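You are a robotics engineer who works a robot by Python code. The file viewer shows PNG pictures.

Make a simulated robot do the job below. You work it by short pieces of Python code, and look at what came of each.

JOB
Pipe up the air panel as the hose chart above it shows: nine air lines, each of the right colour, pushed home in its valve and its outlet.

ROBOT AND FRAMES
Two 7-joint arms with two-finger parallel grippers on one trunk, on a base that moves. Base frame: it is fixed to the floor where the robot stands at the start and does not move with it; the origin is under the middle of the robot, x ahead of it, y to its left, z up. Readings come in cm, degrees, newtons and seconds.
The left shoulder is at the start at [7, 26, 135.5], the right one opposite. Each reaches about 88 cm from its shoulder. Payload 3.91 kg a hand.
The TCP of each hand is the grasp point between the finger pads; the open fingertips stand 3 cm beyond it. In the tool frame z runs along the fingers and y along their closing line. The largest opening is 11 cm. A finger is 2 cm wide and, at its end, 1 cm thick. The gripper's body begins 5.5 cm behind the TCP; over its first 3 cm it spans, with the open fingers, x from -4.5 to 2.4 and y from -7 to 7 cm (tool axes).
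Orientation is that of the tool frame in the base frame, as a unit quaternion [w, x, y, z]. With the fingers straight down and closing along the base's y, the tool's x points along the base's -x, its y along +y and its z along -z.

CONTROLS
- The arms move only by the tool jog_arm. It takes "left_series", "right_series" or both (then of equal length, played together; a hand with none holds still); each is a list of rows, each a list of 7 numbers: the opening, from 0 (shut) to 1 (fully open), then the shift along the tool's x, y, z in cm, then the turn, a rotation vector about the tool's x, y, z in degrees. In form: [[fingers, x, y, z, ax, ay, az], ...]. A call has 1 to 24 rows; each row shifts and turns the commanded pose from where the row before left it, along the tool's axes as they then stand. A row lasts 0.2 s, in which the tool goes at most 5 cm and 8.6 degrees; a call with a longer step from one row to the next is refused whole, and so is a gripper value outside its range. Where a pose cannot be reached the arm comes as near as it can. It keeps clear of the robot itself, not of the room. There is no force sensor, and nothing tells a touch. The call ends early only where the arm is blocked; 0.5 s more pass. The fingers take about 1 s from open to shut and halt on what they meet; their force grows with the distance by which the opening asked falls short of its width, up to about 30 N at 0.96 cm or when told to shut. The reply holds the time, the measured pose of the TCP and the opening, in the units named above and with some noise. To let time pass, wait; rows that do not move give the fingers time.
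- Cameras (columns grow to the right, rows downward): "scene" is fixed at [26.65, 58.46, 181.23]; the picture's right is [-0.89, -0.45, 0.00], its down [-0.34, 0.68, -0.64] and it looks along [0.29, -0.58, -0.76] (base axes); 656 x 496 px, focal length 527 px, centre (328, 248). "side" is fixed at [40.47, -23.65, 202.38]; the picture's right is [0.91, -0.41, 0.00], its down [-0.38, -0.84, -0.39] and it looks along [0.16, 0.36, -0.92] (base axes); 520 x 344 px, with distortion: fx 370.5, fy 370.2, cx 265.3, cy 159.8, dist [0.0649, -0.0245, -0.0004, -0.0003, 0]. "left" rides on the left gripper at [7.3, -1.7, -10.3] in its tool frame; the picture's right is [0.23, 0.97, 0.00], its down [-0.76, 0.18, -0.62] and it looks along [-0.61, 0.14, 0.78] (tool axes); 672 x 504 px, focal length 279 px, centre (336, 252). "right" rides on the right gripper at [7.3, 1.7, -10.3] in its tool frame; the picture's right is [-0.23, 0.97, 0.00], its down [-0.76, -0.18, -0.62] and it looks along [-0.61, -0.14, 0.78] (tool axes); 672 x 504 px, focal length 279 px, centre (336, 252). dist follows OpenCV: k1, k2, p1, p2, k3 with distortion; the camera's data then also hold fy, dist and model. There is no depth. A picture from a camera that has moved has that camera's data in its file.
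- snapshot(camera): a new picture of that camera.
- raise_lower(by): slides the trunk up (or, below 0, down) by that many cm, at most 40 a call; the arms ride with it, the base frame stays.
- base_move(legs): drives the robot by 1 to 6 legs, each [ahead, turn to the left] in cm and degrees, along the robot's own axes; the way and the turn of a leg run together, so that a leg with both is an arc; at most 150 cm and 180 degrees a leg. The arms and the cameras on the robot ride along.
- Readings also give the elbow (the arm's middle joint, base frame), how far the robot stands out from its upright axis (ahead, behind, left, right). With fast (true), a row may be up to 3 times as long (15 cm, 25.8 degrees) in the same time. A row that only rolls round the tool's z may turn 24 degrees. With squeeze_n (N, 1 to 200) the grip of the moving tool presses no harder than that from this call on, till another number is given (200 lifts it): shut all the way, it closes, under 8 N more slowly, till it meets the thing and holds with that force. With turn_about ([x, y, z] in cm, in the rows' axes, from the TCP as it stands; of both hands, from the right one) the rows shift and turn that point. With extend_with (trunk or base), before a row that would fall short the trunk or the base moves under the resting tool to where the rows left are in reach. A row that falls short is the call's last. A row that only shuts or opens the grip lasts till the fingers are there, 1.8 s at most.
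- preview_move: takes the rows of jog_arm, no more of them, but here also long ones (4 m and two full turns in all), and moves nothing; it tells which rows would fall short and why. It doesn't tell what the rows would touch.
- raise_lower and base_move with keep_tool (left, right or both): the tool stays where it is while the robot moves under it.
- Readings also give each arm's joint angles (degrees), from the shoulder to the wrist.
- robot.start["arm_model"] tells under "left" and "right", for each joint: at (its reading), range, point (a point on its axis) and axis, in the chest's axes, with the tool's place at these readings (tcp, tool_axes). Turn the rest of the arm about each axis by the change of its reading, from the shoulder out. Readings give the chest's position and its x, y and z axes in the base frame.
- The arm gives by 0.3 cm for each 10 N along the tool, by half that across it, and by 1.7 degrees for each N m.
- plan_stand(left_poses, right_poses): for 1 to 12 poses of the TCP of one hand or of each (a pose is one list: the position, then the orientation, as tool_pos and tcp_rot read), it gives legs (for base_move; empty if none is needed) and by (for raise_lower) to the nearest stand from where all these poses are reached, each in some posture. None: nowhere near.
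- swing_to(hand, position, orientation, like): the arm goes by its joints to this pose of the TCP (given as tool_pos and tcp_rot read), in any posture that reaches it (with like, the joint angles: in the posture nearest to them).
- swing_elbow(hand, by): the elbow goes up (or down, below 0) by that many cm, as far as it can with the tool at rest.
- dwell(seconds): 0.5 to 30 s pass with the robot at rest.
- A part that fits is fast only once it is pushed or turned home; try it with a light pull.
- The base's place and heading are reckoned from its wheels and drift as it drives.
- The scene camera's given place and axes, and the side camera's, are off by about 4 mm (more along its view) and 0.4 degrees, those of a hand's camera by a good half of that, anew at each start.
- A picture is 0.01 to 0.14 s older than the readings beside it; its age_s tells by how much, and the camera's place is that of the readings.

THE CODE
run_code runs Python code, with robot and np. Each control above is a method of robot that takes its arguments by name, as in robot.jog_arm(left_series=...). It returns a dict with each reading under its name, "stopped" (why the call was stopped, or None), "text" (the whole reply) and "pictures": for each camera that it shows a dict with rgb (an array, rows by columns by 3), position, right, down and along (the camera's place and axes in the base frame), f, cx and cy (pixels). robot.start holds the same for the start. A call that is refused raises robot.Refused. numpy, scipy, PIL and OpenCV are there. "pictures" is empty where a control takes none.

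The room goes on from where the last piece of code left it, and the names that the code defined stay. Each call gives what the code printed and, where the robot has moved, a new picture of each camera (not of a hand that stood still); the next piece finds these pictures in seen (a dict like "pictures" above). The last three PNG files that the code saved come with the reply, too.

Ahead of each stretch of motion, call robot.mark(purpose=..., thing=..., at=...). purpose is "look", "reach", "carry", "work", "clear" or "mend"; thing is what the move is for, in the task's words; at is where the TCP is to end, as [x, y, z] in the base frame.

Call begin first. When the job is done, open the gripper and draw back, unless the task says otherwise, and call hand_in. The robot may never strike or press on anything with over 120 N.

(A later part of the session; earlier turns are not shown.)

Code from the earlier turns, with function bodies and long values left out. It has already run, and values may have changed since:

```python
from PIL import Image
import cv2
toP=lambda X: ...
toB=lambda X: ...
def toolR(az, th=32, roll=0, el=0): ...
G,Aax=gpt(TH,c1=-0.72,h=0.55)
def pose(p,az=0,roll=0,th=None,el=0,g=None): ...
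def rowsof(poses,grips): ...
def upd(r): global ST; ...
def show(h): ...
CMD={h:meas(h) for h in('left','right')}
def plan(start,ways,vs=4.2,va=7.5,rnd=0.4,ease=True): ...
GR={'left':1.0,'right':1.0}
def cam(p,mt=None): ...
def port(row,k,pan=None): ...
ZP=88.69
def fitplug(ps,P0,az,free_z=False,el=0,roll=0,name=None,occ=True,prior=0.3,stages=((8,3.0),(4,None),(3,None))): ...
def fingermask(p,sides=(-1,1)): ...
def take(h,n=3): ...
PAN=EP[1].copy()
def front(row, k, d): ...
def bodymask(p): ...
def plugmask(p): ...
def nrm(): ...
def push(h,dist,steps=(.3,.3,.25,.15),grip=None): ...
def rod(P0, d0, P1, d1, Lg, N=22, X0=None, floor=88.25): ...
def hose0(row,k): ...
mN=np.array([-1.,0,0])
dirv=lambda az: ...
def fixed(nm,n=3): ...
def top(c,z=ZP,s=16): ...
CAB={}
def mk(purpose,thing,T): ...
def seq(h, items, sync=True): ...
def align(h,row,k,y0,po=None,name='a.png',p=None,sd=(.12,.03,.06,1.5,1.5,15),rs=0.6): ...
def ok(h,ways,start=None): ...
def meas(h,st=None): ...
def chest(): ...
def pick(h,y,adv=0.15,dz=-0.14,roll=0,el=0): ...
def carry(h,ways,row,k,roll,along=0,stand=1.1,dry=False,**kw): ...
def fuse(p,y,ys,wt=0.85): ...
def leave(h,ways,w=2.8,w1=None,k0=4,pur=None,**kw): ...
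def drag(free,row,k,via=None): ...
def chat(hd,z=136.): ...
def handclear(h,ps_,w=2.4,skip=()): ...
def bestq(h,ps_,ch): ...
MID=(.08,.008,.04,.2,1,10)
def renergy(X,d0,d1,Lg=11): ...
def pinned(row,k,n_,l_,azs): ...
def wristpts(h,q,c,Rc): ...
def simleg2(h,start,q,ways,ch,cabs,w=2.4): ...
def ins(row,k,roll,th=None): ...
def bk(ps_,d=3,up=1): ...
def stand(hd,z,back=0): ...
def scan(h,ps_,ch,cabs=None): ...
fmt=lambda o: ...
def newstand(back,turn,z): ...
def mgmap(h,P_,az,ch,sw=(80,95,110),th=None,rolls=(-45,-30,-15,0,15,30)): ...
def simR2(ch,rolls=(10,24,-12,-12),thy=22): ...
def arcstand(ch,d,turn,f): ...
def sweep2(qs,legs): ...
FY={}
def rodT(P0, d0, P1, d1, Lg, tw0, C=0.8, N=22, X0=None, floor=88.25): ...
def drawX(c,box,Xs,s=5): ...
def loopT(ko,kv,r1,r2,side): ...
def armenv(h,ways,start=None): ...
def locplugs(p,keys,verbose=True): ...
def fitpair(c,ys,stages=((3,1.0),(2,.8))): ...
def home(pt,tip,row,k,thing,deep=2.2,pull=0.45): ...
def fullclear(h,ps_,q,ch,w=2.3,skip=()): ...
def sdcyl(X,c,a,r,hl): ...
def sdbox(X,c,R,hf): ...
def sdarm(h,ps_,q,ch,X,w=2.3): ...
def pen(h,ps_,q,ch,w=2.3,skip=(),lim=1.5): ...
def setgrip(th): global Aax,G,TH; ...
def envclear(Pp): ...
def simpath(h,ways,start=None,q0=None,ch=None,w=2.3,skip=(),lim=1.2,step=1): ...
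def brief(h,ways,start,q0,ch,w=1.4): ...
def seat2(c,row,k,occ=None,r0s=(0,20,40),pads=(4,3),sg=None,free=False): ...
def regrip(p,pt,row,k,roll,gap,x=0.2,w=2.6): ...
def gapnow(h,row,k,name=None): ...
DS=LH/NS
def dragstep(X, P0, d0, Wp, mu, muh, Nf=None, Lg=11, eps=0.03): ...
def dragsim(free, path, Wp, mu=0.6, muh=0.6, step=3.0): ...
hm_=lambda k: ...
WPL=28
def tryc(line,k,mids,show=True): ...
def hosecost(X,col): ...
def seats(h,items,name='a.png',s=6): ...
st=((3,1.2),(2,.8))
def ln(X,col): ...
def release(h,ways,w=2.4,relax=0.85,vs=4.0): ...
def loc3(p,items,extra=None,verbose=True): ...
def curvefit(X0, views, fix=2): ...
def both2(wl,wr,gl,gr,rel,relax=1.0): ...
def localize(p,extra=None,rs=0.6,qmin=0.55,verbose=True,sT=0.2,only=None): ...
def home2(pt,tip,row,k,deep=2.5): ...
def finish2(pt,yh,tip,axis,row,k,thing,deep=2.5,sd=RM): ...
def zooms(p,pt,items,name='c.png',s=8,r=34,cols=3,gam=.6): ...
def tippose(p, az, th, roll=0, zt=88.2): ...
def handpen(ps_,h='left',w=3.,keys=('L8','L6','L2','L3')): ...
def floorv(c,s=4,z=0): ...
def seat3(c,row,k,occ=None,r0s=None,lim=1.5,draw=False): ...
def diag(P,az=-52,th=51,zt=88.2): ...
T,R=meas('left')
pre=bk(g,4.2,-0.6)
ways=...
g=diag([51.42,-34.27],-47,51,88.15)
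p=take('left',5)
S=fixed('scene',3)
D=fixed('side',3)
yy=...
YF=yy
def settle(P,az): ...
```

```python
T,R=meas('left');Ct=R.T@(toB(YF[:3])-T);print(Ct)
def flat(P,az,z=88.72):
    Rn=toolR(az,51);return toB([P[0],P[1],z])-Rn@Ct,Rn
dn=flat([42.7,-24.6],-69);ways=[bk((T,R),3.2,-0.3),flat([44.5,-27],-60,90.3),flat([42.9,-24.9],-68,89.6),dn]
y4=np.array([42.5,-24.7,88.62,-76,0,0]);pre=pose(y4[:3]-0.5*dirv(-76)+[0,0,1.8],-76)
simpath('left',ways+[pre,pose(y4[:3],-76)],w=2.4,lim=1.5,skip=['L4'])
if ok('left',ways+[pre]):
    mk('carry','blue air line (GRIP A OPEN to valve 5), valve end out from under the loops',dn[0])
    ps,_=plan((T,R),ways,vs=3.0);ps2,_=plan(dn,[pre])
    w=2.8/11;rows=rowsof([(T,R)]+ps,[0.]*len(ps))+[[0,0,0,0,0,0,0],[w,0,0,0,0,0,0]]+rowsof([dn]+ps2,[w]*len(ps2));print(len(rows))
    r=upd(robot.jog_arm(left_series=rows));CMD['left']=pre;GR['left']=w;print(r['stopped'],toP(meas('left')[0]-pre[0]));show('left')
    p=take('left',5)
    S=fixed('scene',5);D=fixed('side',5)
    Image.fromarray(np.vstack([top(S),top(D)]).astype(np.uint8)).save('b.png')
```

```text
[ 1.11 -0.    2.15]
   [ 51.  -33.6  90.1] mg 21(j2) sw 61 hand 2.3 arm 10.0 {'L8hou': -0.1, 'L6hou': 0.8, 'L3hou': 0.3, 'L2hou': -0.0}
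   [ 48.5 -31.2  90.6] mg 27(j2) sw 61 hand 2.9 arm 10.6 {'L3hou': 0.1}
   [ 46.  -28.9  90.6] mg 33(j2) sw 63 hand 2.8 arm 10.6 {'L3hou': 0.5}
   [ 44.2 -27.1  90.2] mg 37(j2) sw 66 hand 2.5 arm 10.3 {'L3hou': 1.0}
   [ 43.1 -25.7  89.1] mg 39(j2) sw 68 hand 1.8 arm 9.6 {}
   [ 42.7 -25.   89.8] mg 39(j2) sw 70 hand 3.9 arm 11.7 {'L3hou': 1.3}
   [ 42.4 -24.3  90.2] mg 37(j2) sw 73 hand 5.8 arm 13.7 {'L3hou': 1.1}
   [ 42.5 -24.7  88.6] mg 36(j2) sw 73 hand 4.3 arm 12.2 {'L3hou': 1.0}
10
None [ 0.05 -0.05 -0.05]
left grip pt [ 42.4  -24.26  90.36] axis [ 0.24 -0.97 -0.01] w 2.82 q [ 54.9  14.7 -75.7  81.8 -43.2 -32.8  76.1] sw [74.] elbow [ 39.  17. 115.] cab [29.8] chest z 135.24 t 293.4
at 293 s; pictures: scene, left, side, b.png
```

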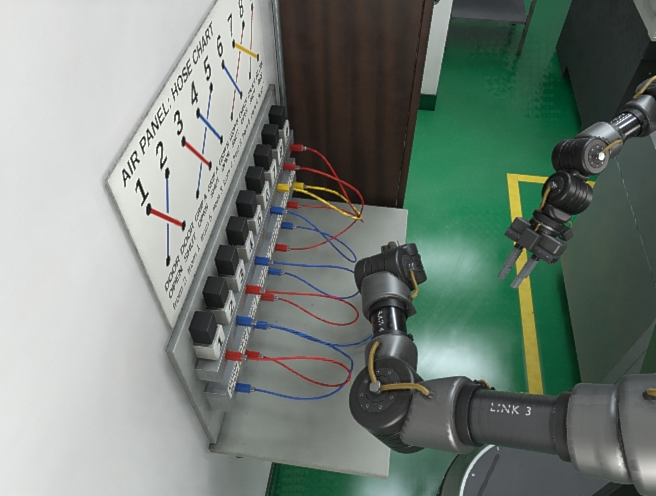

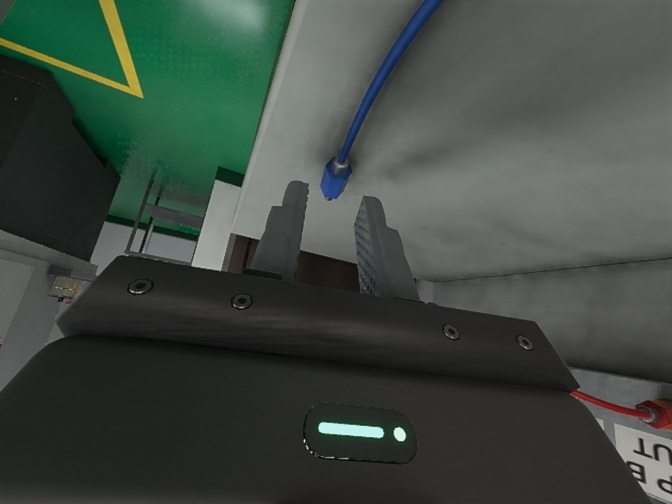

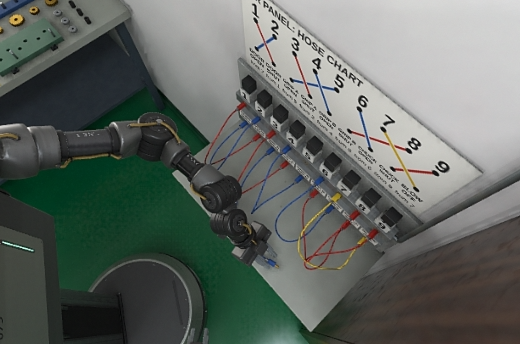

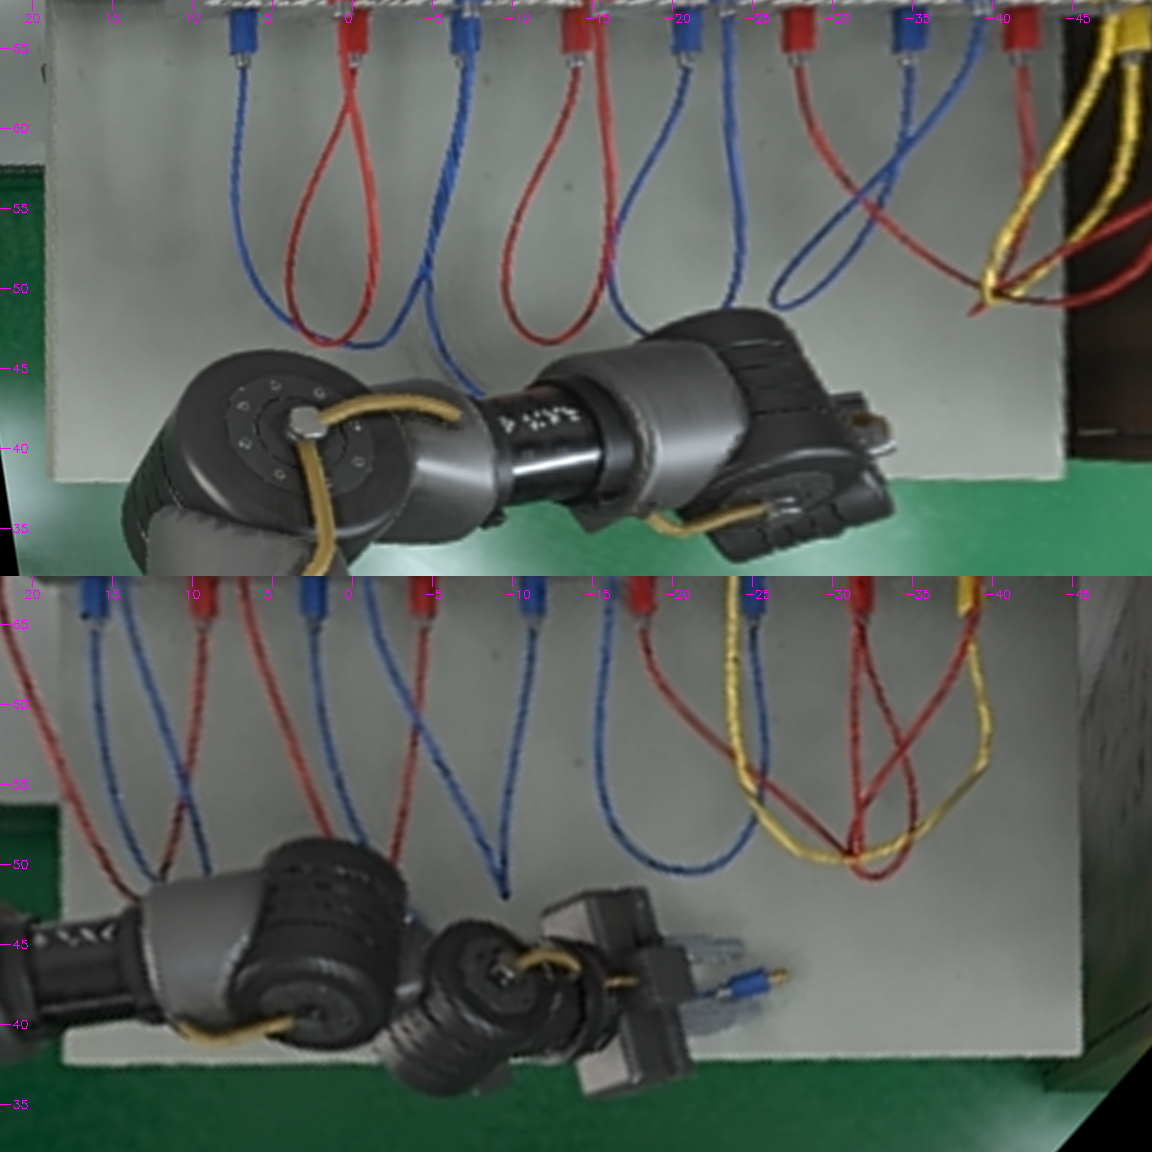

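```python
y=fitplug([p],[42.55,-24.9,88.6],-76,name='b.png');yz_=fitplug([p],y[:3],y[3],free_z=True);ys=fitplug([D],[42.6,-24.9,ZP],-76,stages=st)
mk('reach','blue air line (GRIP A OPEN to valve 5), valve end',pose(y[:3],y[3])[0])
yh=pick('left',y,adv=-0.17,dz=-0.06)
Ps=np.array([(60,797),(200,805),(330,818),(410,835),(460,870)])/6+[279.5,129.5]
X=CAB['L5'].copy();X[:,1]-=2.0*np.sin(np.linspace(0,np.pi,len(X)))**2;CAB['L5']=X
ways=[pose([41.3,-24,93],-74,5),pose([41,-21.5,103],-64,28),pose([46,-17,110.5],-42,46),pose([54,-14.2,112],-12,47)]
simpath('left',ways+ins('V',5,43),w=1.4,lim=2,skip=['L4']);
```

```text
plug [ 42.43 -24.66  88.6  -75.49   0.     0.  ] rms 2.53
plug [ 42.59 -25.16  88.33 -75.82   1.85  -0.98] rms 2.32
plug [ 42.5  -24.91  88.69 -74.43   0.     0.  ] rms 2.35
err [-0.11 -0.1   0.01] deg [-0.19 -0.47 -0.11]
left grip pt [ 42.29 -24.61  88.56] axis [ 0.25 -0.97  0.01] w 1.39 q [ 53.4  14.1 -76.9  79.8 -39.1 -33.1  72.9] sw [74.] elbow [ 38.  17. 113.] cab [29.6] chest z 135.24 t 295.0
  in hand [ 0.09 -0.01 -0.01  0.52 -0.39  0.94] rms 2.26 tip(grip fr) [ 2.69  0.01 -0.02] tip(panel) [ 42.97 -27.21  88.55]
   [ 41.8 -24.3  90.8] mg 37(j2) sw 73 hand 6.4 arm 14.3 {'L3hou': 1.6}
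   [ 41.3 -23.6  94.5] mg 32(j5) sw 71 hand 10.1 arm 16.2 {'L5hou': 1.7}
   [ 41.2 -22.9  97.5] mg 28(j5) sw 70 hand 12.9 arm 15.6 {'L5hou': 1.6}
   [ 41.1 -22.1 100.4] mg 24(j5) sw 68 hand 15.3 arm 14.9 {'L5hou': 1.9}
   [ 41.6 -21.2 103.1] mg 23(j5) sw 67 hand 17.1 arm 14.6 {}
   [ 42.6 -20.1 105.4] mg 23(j5) sw 65 hand 16.5 arm 14.5 {}
   [ 43.9 -18.9 107.3] mg 24(j5) sw 64 hand 15.9 arm 14.6 {}
   [ 45.3 -17.8 109.1] mg 25(j5) sw 63 hand 15.2 arm 14.8 {}
   [ 47.  -16.8 110.4] mg 26(j5) sw 62 hand 14.5 arm 15.1 {}
   [ 48.9 -16.  111.1] mg 27(j5) sw 62 hand 13.8 arm 15.5 {}
   [ 50.9 -15.3 111.4] mg 27(j7) sw 61 hand 13.1 arm 15.8 {}
   [ 52.9 -14.6 111.8] mg 22(j7) sw 61 hand 12.4 arm 15.9 {}
   [ 55.2 -14.  111.4] mg 19(j7) sw 61 hand 11.3 arm 15.6 {}
   [ 57.8 -13.6 110.3] mg 18(j7) sw 61 hand 9.8 arm 14.6 {}
   [ 62.  -13.4 109.9] mg 24(j7) sw 62 hand 6.0 arm 12.1 {}
   [ 63.8 -13.4 109.9] mg 28(j7) sw 62 hand 4.1 arm 10.6 {'L5hou': 1.6, 'V4fin': 1.8}
at 295 s; pictures: scene, left, side, b.png, a.png
```

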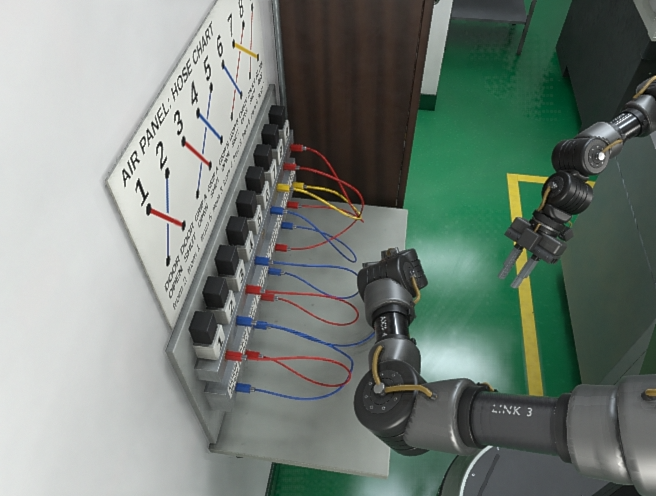

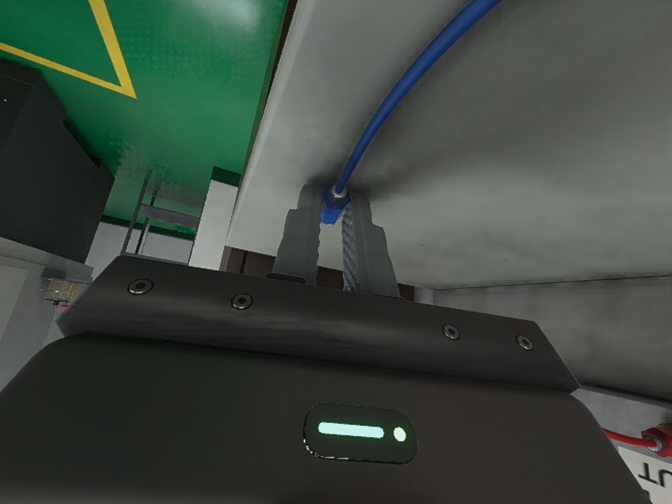

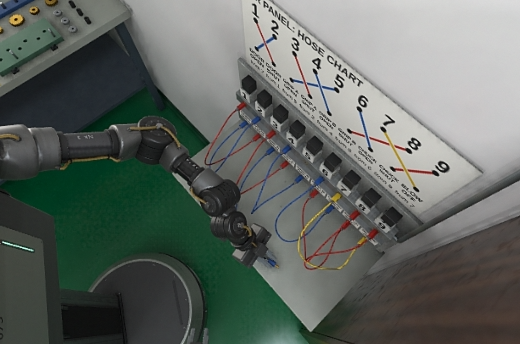

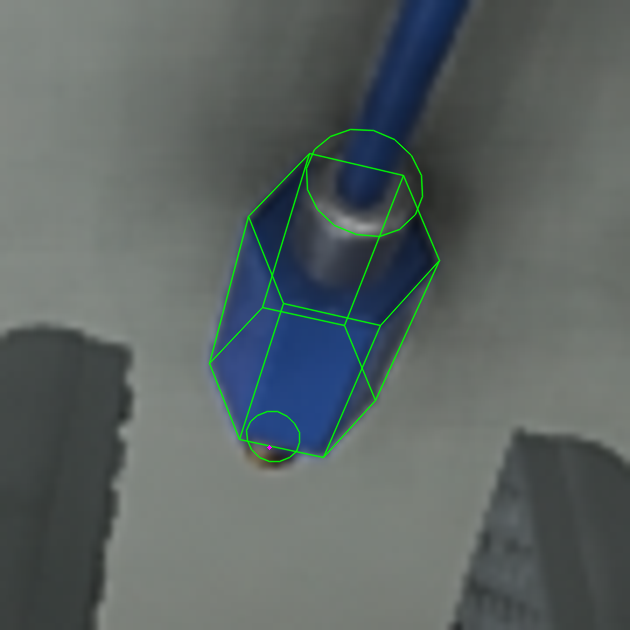

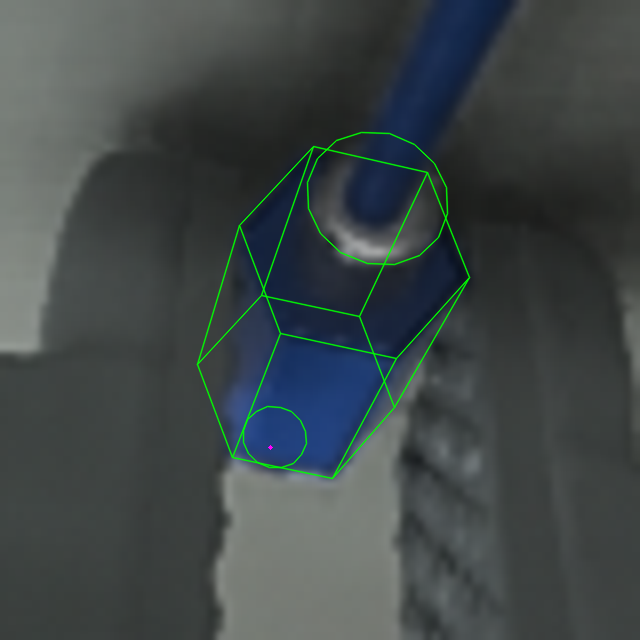

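```python
thing='blue air line to valve 5'
ways=[pose([40.7,-24,93],-73,5),pose([40.4,-21.5,103],-63,28),pose([46,-17,110.7],-42,46),pose([54,-14.2,112],-12,47)]
mk('carry',thing,pose(front('V',5,1.1),PAN[3],43)[0])
r=carry('left',ways,'V',5,43,along=0.2)
yh=np.array([0.12,0,-0.02,0.15,0,1]);REF=[('V',6),('V',7),('O',5),('O',3),('O',7),('O',4)]
if r:
    pt,y2,tip,axis=align('left','V',5,yh,sd=MID,rs=0.7)
```

```text
err [ 0.1   0.07 -0.01]
left grip pt [ 61.12 -13.39 109.93] axis [ 1.    0.01 -0.  ] w 1.39 q [ 56.1  28.1 -49.5  97.2 -50.9 -54.5 149.7] sw [63.] elbow [ 41.  25. 118.] cab [39.3] chest z 135.29 t 299.1
  gaps {'V6': (0.06, 4.7), 'V7': (0.02, 5.0), 'O5': (0.1, 3.3), 'O3': (0.05, 2.2), 'O7': (0.14, 12.8), 'O4': (0.1, 32.0)}
  in hand [ 0.13  0.   -0.01 -0.13 -0.51  2.14] rms 2.19 tip(grip fr) [ 2.74 -0.   -0.04] tip(panel) [ 63.94 -13.33 109.97]
  target port [-0.02  0.  ] q0.87 v0.19
  left ['V6', 'V7', 'O5', 'O3', 'V5'] dT [0.06 0.05 0.08] sd [0.03 0.02 0.02] dR [-0.02  0.08  0.42] px 0.69
  tip - port [-1.    0.1   0.03] axis [57.3   0.39 -0.56]
at 299 s; pictures: scene, left, side, a.png
```

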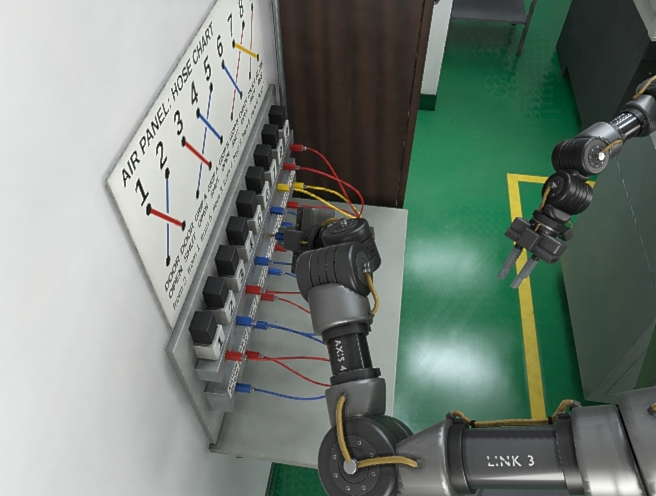

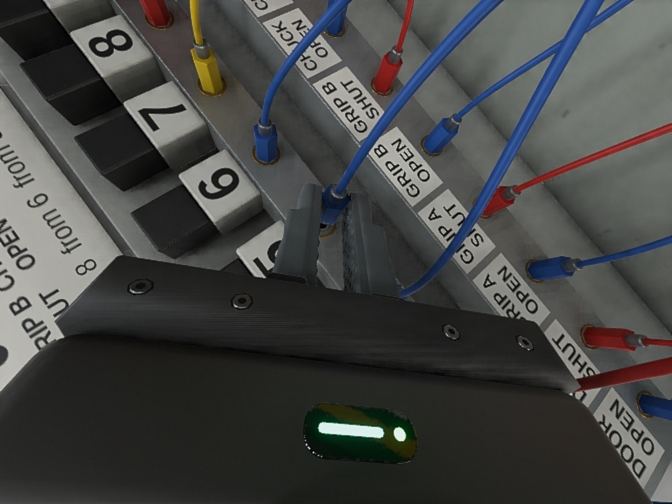

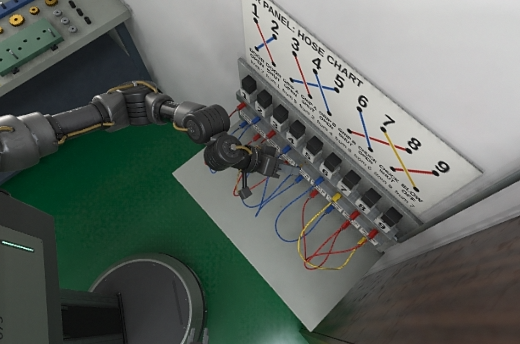

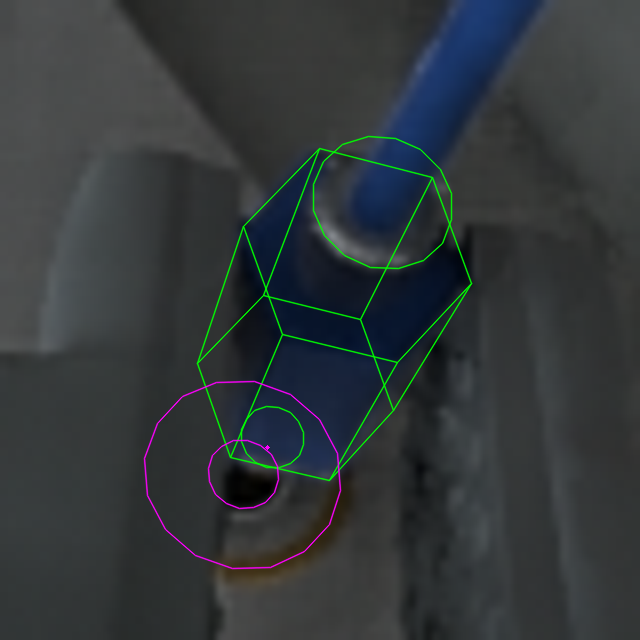

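```python
REF=[('V',6),('V',7),('O',5),('O',3)]
p3,tip=finish2(pt,yh,tip,axis,'V',5,thing,deep=2.5,sd=MID)
REF=[('V',6),('V',7),('O',5),('O',3),('O',6),('O',4)]
p=take('left',10);pt_=localize(p,plugmask(p));zooms(p,pt_,[('V',7),('V',6),('O',6),('O',5),('O',4),('O',3)])
```

```text
err [0.13 0.04 0.02] deg [ 0.08  0.01 -0.06]
left grip pt [ 62.01 -13.46 109.9 ] axis [1.   0.01 0.  ] w 1.39 q [ 56.3  28.3 -50.   95.8 -48.8 -53.7 147.4] sw [63.] elbow [ 41.  25. 118.] cab [39.3] chest z 135.29 t 299.9
  gaps {'V6': (0.05, 5.1), 'V7': (-0.0, 5.7), 'O5': (0.1, 3.7), 'O3': (-0.34, 2.6)}
  in hand [ 0.17 -0.   -0.03 -0.01 -0.26  1.82] rms 2.20 tip(grip fr) [ 2.78 -0.   -0.04] tip(panel) [ 64.97 -13.42 109.88]
  target port [-0.08  0.06] q0.89 v0.13
  left ['V6', 'V7', 'O5', 'O3', 'V5'] dT [ 0.16  0.13 -0.01] sd [0.03 0.03 0.02] dR [ 0.15  0.11 -0.32] px 1.07
  tip - port [-0.01  0.06 -0.08] axis [57.3  -0.02 -0.05]
err [-0.97  0.04 -0.07] deg [ 0.23  0.46 -0.55]
left grip pt [ 63.52 -13.45 109.88] axis [ 1. -0. -0.] w 1.39 q [ 57.3  27.9 -49.6  91.4 -47.7 -50.4 144.4] sw [63.] elbow [ 42.  25. 119.] cab [39.3] chest z 135.28 t 301.2
  gaps {'V6': (0.0, 5.3), 'V7': (-0.0, 6.3), 'O5': (0.05, 4.0), 'O3': (0.04, 3.1)}
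  tip - port (as gripped) [ 1.35 -0.02  0.03] seat (array([ 0.02, 19.07, -0.01,  0.05]), np.float64(2.2686153094981463))
  in hand [ 0.15 -0.   -0.02 -0.02 -0.25  1.73] rms 2.55 tip(grip fr) [ 2.75 -0.   -0.03] tip(panel) [ 66.26 -13.43 109.97]
  gaps {'V6': (0.0, 5.3), 'V7': (-0.0, 6.3), 'O5': (0.05, 4.0), 'O3': (0.04, 3.1), 'O6': (0.01, 4.8), 'O4': (-2.46, 51.7)}
  left ['V6', 'V7', 'O5', 'O3', 'O6'] dT [-0.03  0.02  0.13] sd [0.02 0.03 0.02] dR [ 0.07 -0.02  0.52] px 0.76
at 301 s; pictures: scene, left, side, b.png, a.png, c.png
```

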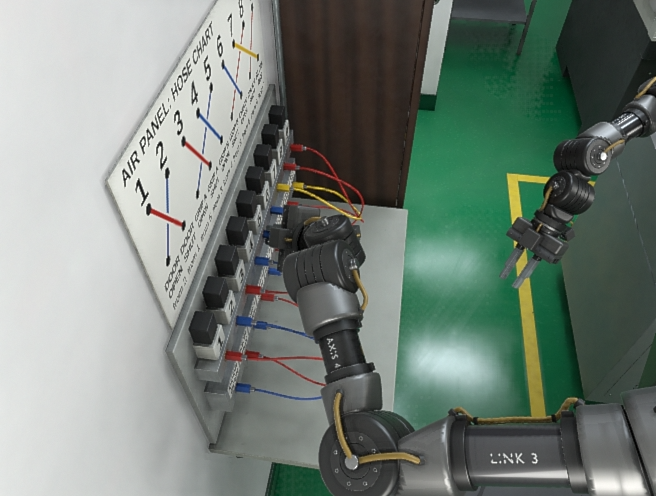

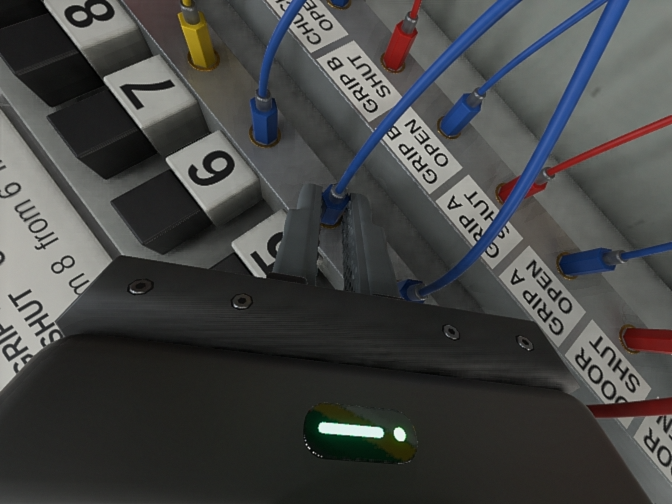

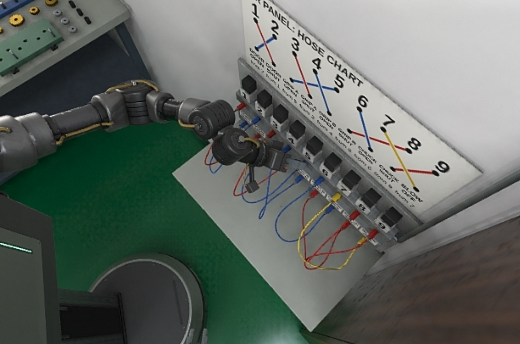

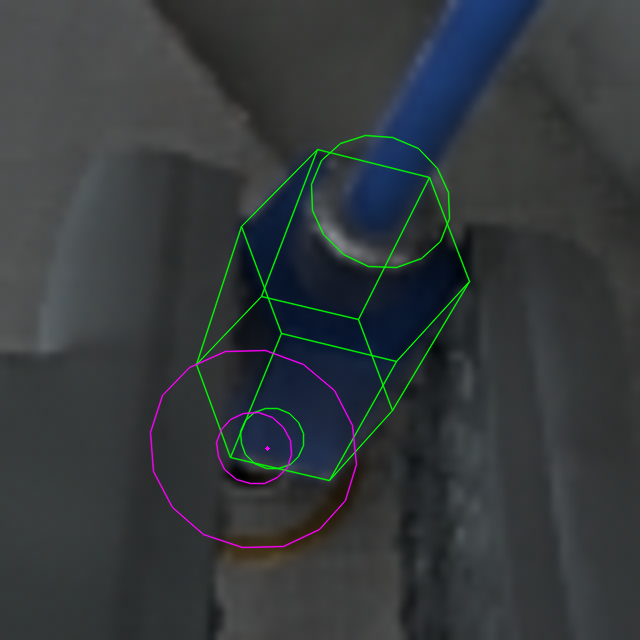

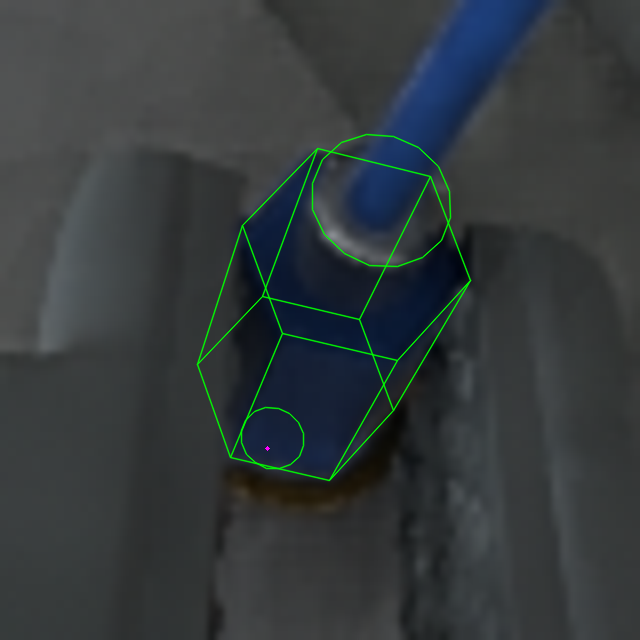

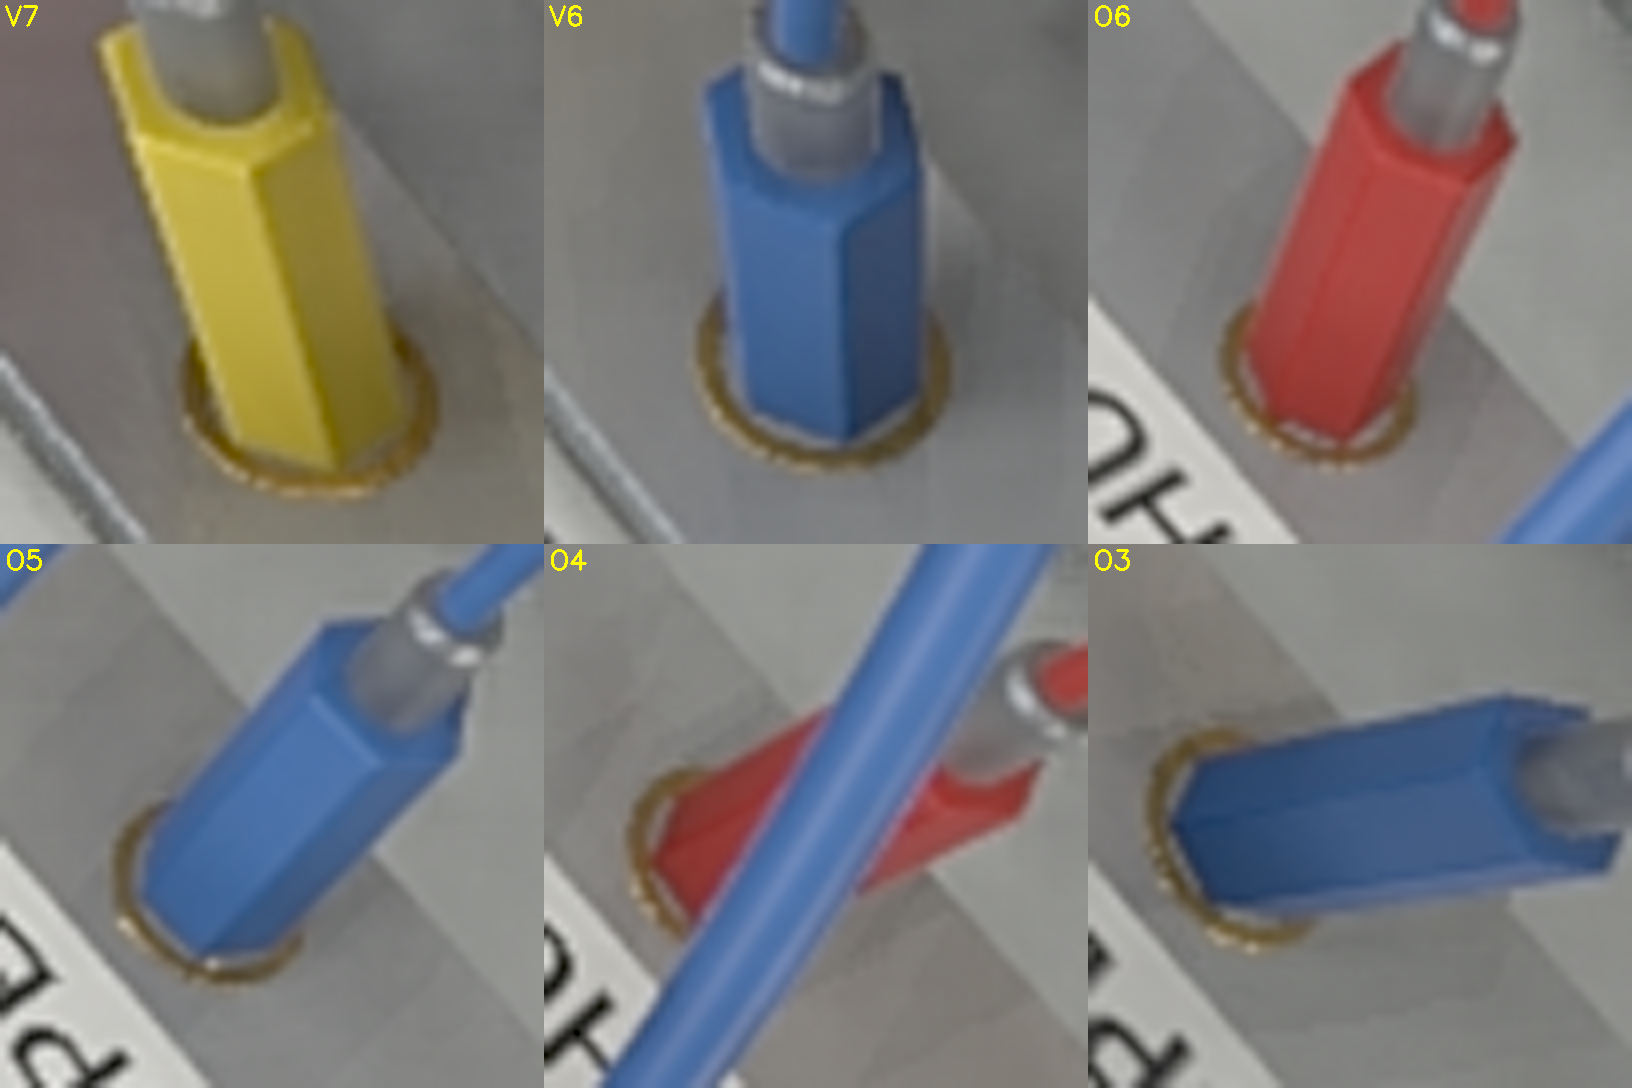

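```python
CAB['L4']=loopT(3,5,-17,43,'L');CAB['L4']=CAB['L4'][0] if isinstance(CAB['L4'],tuple) else CAB['L4']
T,R=meas('left')
for roll in (45,55):
    tg=pose(port('V',9)-1.7*toP(nrm()),PAN[3],roll)
    ways=[bk((T,R),2.6,0.8),pose([58.5,-14.5,115],-5,45),pose([57.5,-25,115.5],-10,48),pose([59.5,-34.5,114.3],-3,roll),bk(tg,2.4,0.2)]
    print(roll);simpath('left',ways+[tg,pose(port('V',9)-0.2*toP(nrm()),PAN[3],roll)],w=2.4,lim=2,skip=[('V',5),('V',9)])
```

```text
45
   [ 62.4 -12.5 111.5] mg 22(j7) sw 63 hand 5.8 arm 12.0 {'L4fin': 1.3, 'V4fin': 1.7}
   [ 59.6 -13.7 114.1] mg 16(j7) sw 61 hand 8.1 arm 13.6 {}
   [ 58.2 -17.3 115.1] mg 18(j7) sw 60 hand 9.2 arm 14.1 {}
   [ 57.9 -21.3 115.3] mg 23(j7) sw 60 hand 9.3 arm 14.0 {}
   [ 57.8 -25.3 115.3] mg 27(j7) sw 59 hand 9.2 arm 14.0 {}
   [ 58.4 -29.2 115. ] mg 31(j7) sw 60 hand 9.0 arm 14.2 {}
   [ 59.2 -33.  114.5] mg 26(j2) sw 61 hand 8.7 arm 14.7 {}
   [ 61.  -35.9 112.7] mg 20(j2) sw 64 hand 7.4 arm 14.2 {'V8fin': 1.5}
   [ 63.3 -37.9 110.2] mg 13(j2) sw 69 hand 4.9 arm 11.3 {'L8hou': 1.2, 'L8fin': 1.7, 'L6fin': 1.0, 'V8fin': 1.3}
   [ 65.  -38.1 109.9] mg 9(j2) sw 80 hand 3.2 arm 9.5 {'L8hou': 0.8, 'L8fin': 1.7, 'L6fin': 1.7, 'V8fin': 1.2}
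55
   [ 62.4 -12.5 111.5] mg 22(j7) sw 63 hand 5.8 arm 12.0 {'L4fin': 1.3, 'V4fin': 1.7}
   [ 59.7 -13.7 114.1] mg 16(j7) sw 61 hand 8.1 arm 13.6 {}
   [ 58.2 -17.2 115.1] mg 18(j7) sw 60 hand 9.2 arm 14.1 {}
   [ 57.9 -21.2 115.3] mg 23(j7) sw 60 hand 9.3 arm 14.0 {}
   [ 57.8 -25.3 115.3] mg 28(j7) sw 59 hand 9.2 arm 14.1 {}
   [ 58.4 -29.2 115. ] mg 33(j7) sw 58 hand 8.9 arm 14.4 {}
   [ 59.2 -33.  114.5] mg 29(j2) sw 58 hand 8.6 arm 14.1 {}
   [ 61.  -35.7 112.5] mg 24(j2) sw 58 hand 7.0 arm 13.1 {'L8fin': 1.6, 'V8fin': 1.2}
   [ 63.3 -37.9 110.1] mg 18(j2) sw 60 hand 4.8 arm 10.6 {'L8hou': 0.3, 'L8fin': 1.0, 'L6fin': 1.0, 'V8fin': 0.8}
   [ 65.  -38.1 109.9] mg 15(j2) sw 62 hand 3.1 arm 8.9 {'L8hou': 0.0, 'L8fin': 0.9, 'L6fin': 1.7, 'L2hou': 1.8, 'V7hou': 1.7, 'V8fin': 0.4}
at 301 s; pictures: none, as the robot has not moved
```

```python
roll=47;thing='red air line in valve 9'
tg=pose(port('V',9)-1.7*toP(nrm()),PAN[3],roll)
ways=[bk((T,R),2.6,0.8),pose([58.5,-14.5,115],-5,45),pose([57.5,-25,115.5],-10,47),pose([59.3,-35.3,114.7],-3,roll),bk(tg,2.4,0.3)]
if ok('left',ways+[tg]):
    mk('mend',thing,tg[0]);release('left',ways,relax=0.85)
    REF=[('V',9),('O',9),('O',8),('O',7),('V',8)]
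    p=take('left',8);pt=localize(p);zooms(p,pt,[('V',9),('O',9),('O',8),('O',7),('V',8),('O',6)])
    print(seat3(cam(pt),'V',9,bodymask(p)|fingermask(p))[:2])
```

```text
err [ 0.12  0.02 -0.2 ]
left grip pt [ 62.12 -36.75 111.32] axis [1.   0.01 0.  ] w 2.33 q [ 69.9  -4.1 -62.2  49.2 -23.3 -44.  132.1] sw [64.] elbow [ 38.   4. 124.] cab [16.8] chest z 135.35 t 304.6
  gaps {'V9': (0.28, 5.4), 'O9': (0.07, 31.5), 'O8': (0.0, 5.4), 'O7': (0.01, 3.2)}
  left ['V9', 'O8', 'O7'] dT [0.12 0.1  0.1 ] sd [0.05 0.03 0.02] dR [ 0.08 -0.06  0.08] px 0.32
(array([ 0.25, 35.57, -0.  , -0.  ]), np.float64(5.424188844662504))
at 305 s; pictures: scene, left, side, c.png
```

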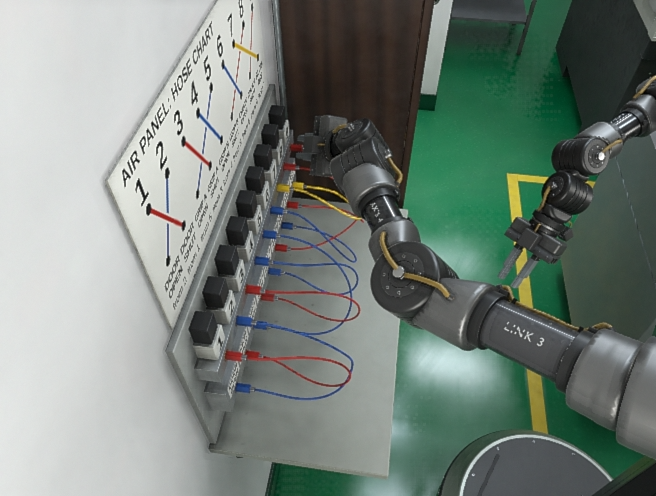

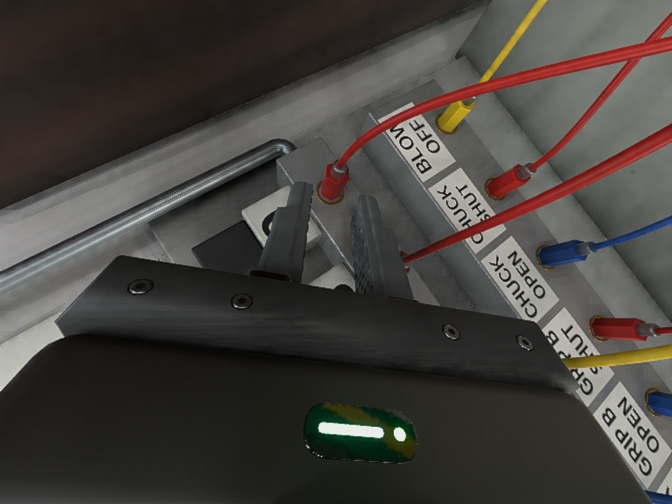

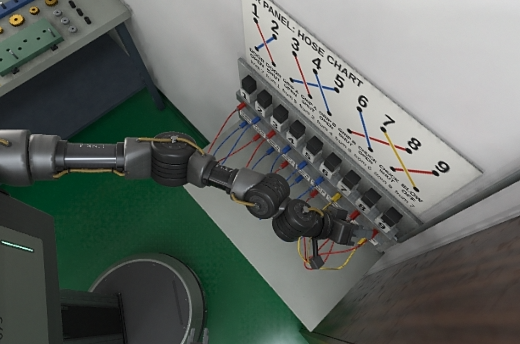

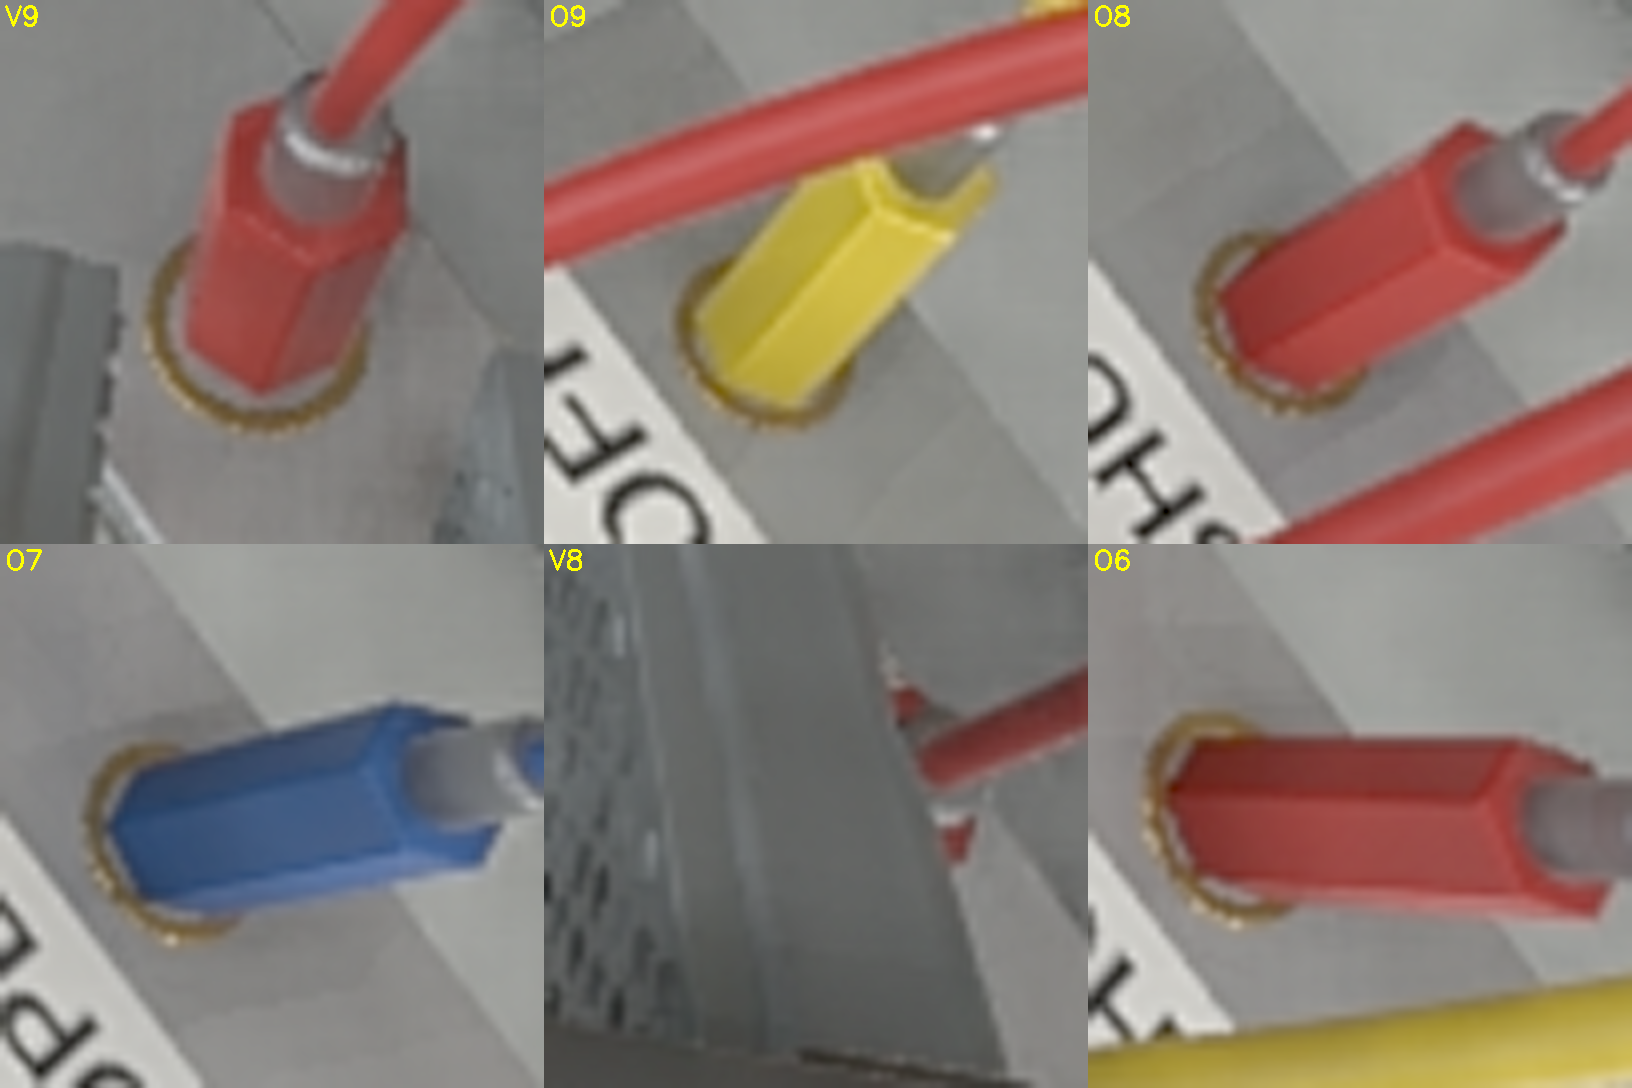

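```python
roll=51
T,R=pose(port('V',9)-(1.215+0.26+0.15)*toP(nrm()),PAN[3],roll);a=(T-(pt['T']-p['T']),p['R']@pt['R'].T@R)
seq('left',[(a,2.2,2),(None,2.2,1),(None,0,1)])
REF=[('O',8),('O',7),('O',9)]
p=take('left',6);pt=localize(p,plugmask(p));pA=p;fm=fingermask(dict(p,w=p['w']+.02),sides=(-1,));d=toP(pt['T']+pt['R']@G)-port('V',9)
print('grip - port',d,seat3(cam(pt),'V',9,fm)[:2],'w',p['w'])
if 1.1<p['w']<1.5 and abs(d[1])<.25 and abs(d[2])<.25:
    push('left',1.35,steps=(.45,.35,.2))
    p=take('left',8);pt=localize(p,plugmask(p));print('grip - port',toP(pt['T']+pt['R']@G)-port('V',9),seat3(cam(pt),'V',9,fm)[:2])
ims=[]
for pp in (pA,p):
    im=cv2.resize(pp['rgb'][170:250,290:380].astype(np.float32),None,fx=8,fy=8,interpolation=cv2.INTER_CUBIC);ims.append((np.clip(im/255,0,1)**.5*255).astype(np.uint8))
Image.fromarray(np.hstack(ims)).save('c.png')
```

```text
err [ 0.13 -0.08  0.1 ] deg [-0.17  0.02  0.08]
left grip pt [ 63.57 -38.34 109.95] axis [ 1.    0.01 -0.  ] w 1.19 q [ 69.5  -6.9 -63.4  40.3 -16.4 -35.3 129.9] sw [64.] elbow [ 37.   2. 124.] cab [16.2] chest z 135.35 t 305.9
  gaps {'O8': (0.0, 6.4), 'O7': (-0.02, 3.6), 'O9': (0.11, 37.6)}
  left ['O8', 'O7'] dT [-0.    0.25  0.16] sd [0.07 0.04 0.06] dR [-0.01 -0.01  0.07] px 0.11
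grip - port [-1.62  0.04  0.17] (array([ 0.29, 38.44, -0.  ,  0.1 ]), np.float64(7.749277710612004)) w 1.19
err [-1.17 -0.03  0.19] deg [ 0.31  0.47 -0.45]
left grip pt [ 63.59 -38.27 110.01] axis [ 1.    0.   -0.01] w 1.19 q [ 70.3  -7.8 -62.5  36.9 -17.6 -33.1 129. ] sw [65.] elbow [ 37.   2. 124.] cab [16.1] chest z 135.26 t 307.0
  gaps {'O8': (0.03, 7.9), 'O7': (0.03, 3.3), 'O9': (0.06, 35.4)}
  left ['O7'] dT [0.1  0.14 0.17] sd [0.14 0.09 0.15] dR [ 0.04 -0.01 -0.01] px 0.02
grip - port [-1.5  -0.    0.24] (array([ 0.03, 38.75, -0.08,  0.12]), np.float64(7.0850528575050635))
at 307 s; pictures: scene, left, side, c.png
```

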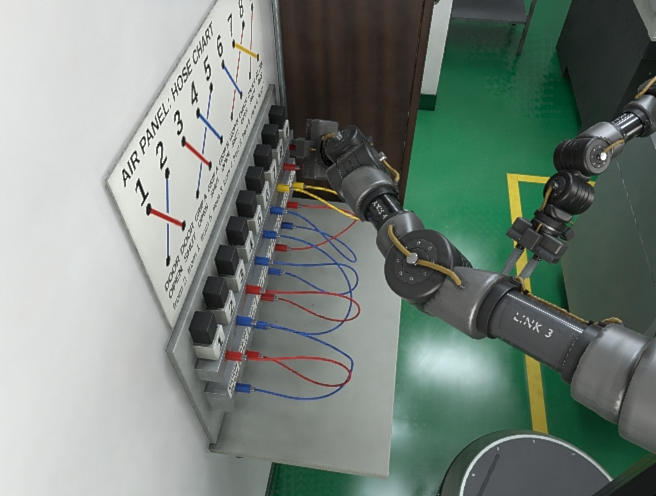

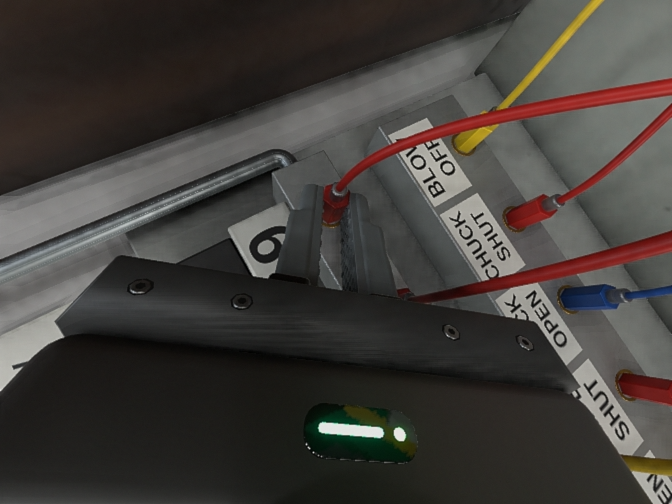

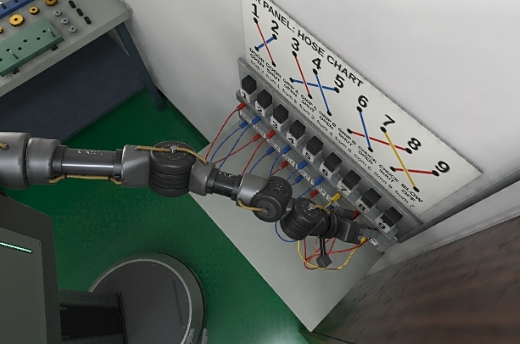

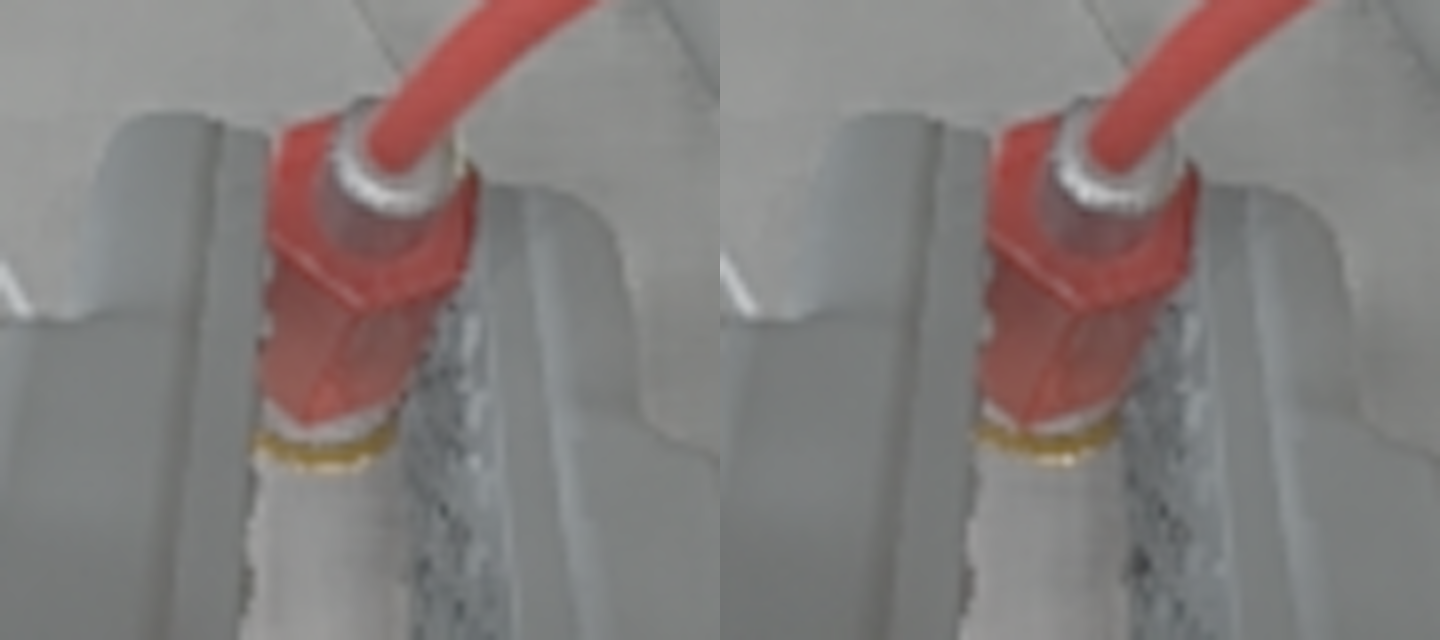

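```python
T,R=meas('left');ways=[bk((T,R),2.4,0.4),pose([59.8,-35.6,114],-3,47)]
mk('clear',thing,ways[-1][0]);release('left',ways,w=2.3,relax=1.05)
REF=[('V',9),('O',9),('O',8),('O',7),('V',8),('O',6)]
p=take('left',10);pt=localize(p);zooms(p,pt,[('V',9),('O',9),('O',8),('O',7),('V',8),('O',6)])
```

```text
err [-0.08  0.15  0.14]
left grip pt [ 59.73 -35.46 114.16] axis [ 1.   -0.05  0.  ] w 2.3 q [ 69.4   0.9 -60.1  62.1 -30.8 -47.8 137. ] sw [64.] elbow [ 40.   7. 123.] cab [18.8] chest z 135.32 t 309.1
  gaps {'V9': (0.06, 5.4), 'O9': (0.01, 10.7), 'O8': (1.54, 23.0), 'O7': (0.08, 3.6), 'O6': (0.0, 13.3)}
  left ['V9', 'O7'] dT [0.15 0.17 0.07] sd [0.05 0.04 0.03] dR [-0.03 -0.01  0.03] px 0.06
at 309 s; pictures: scene, left, side, c.png
```

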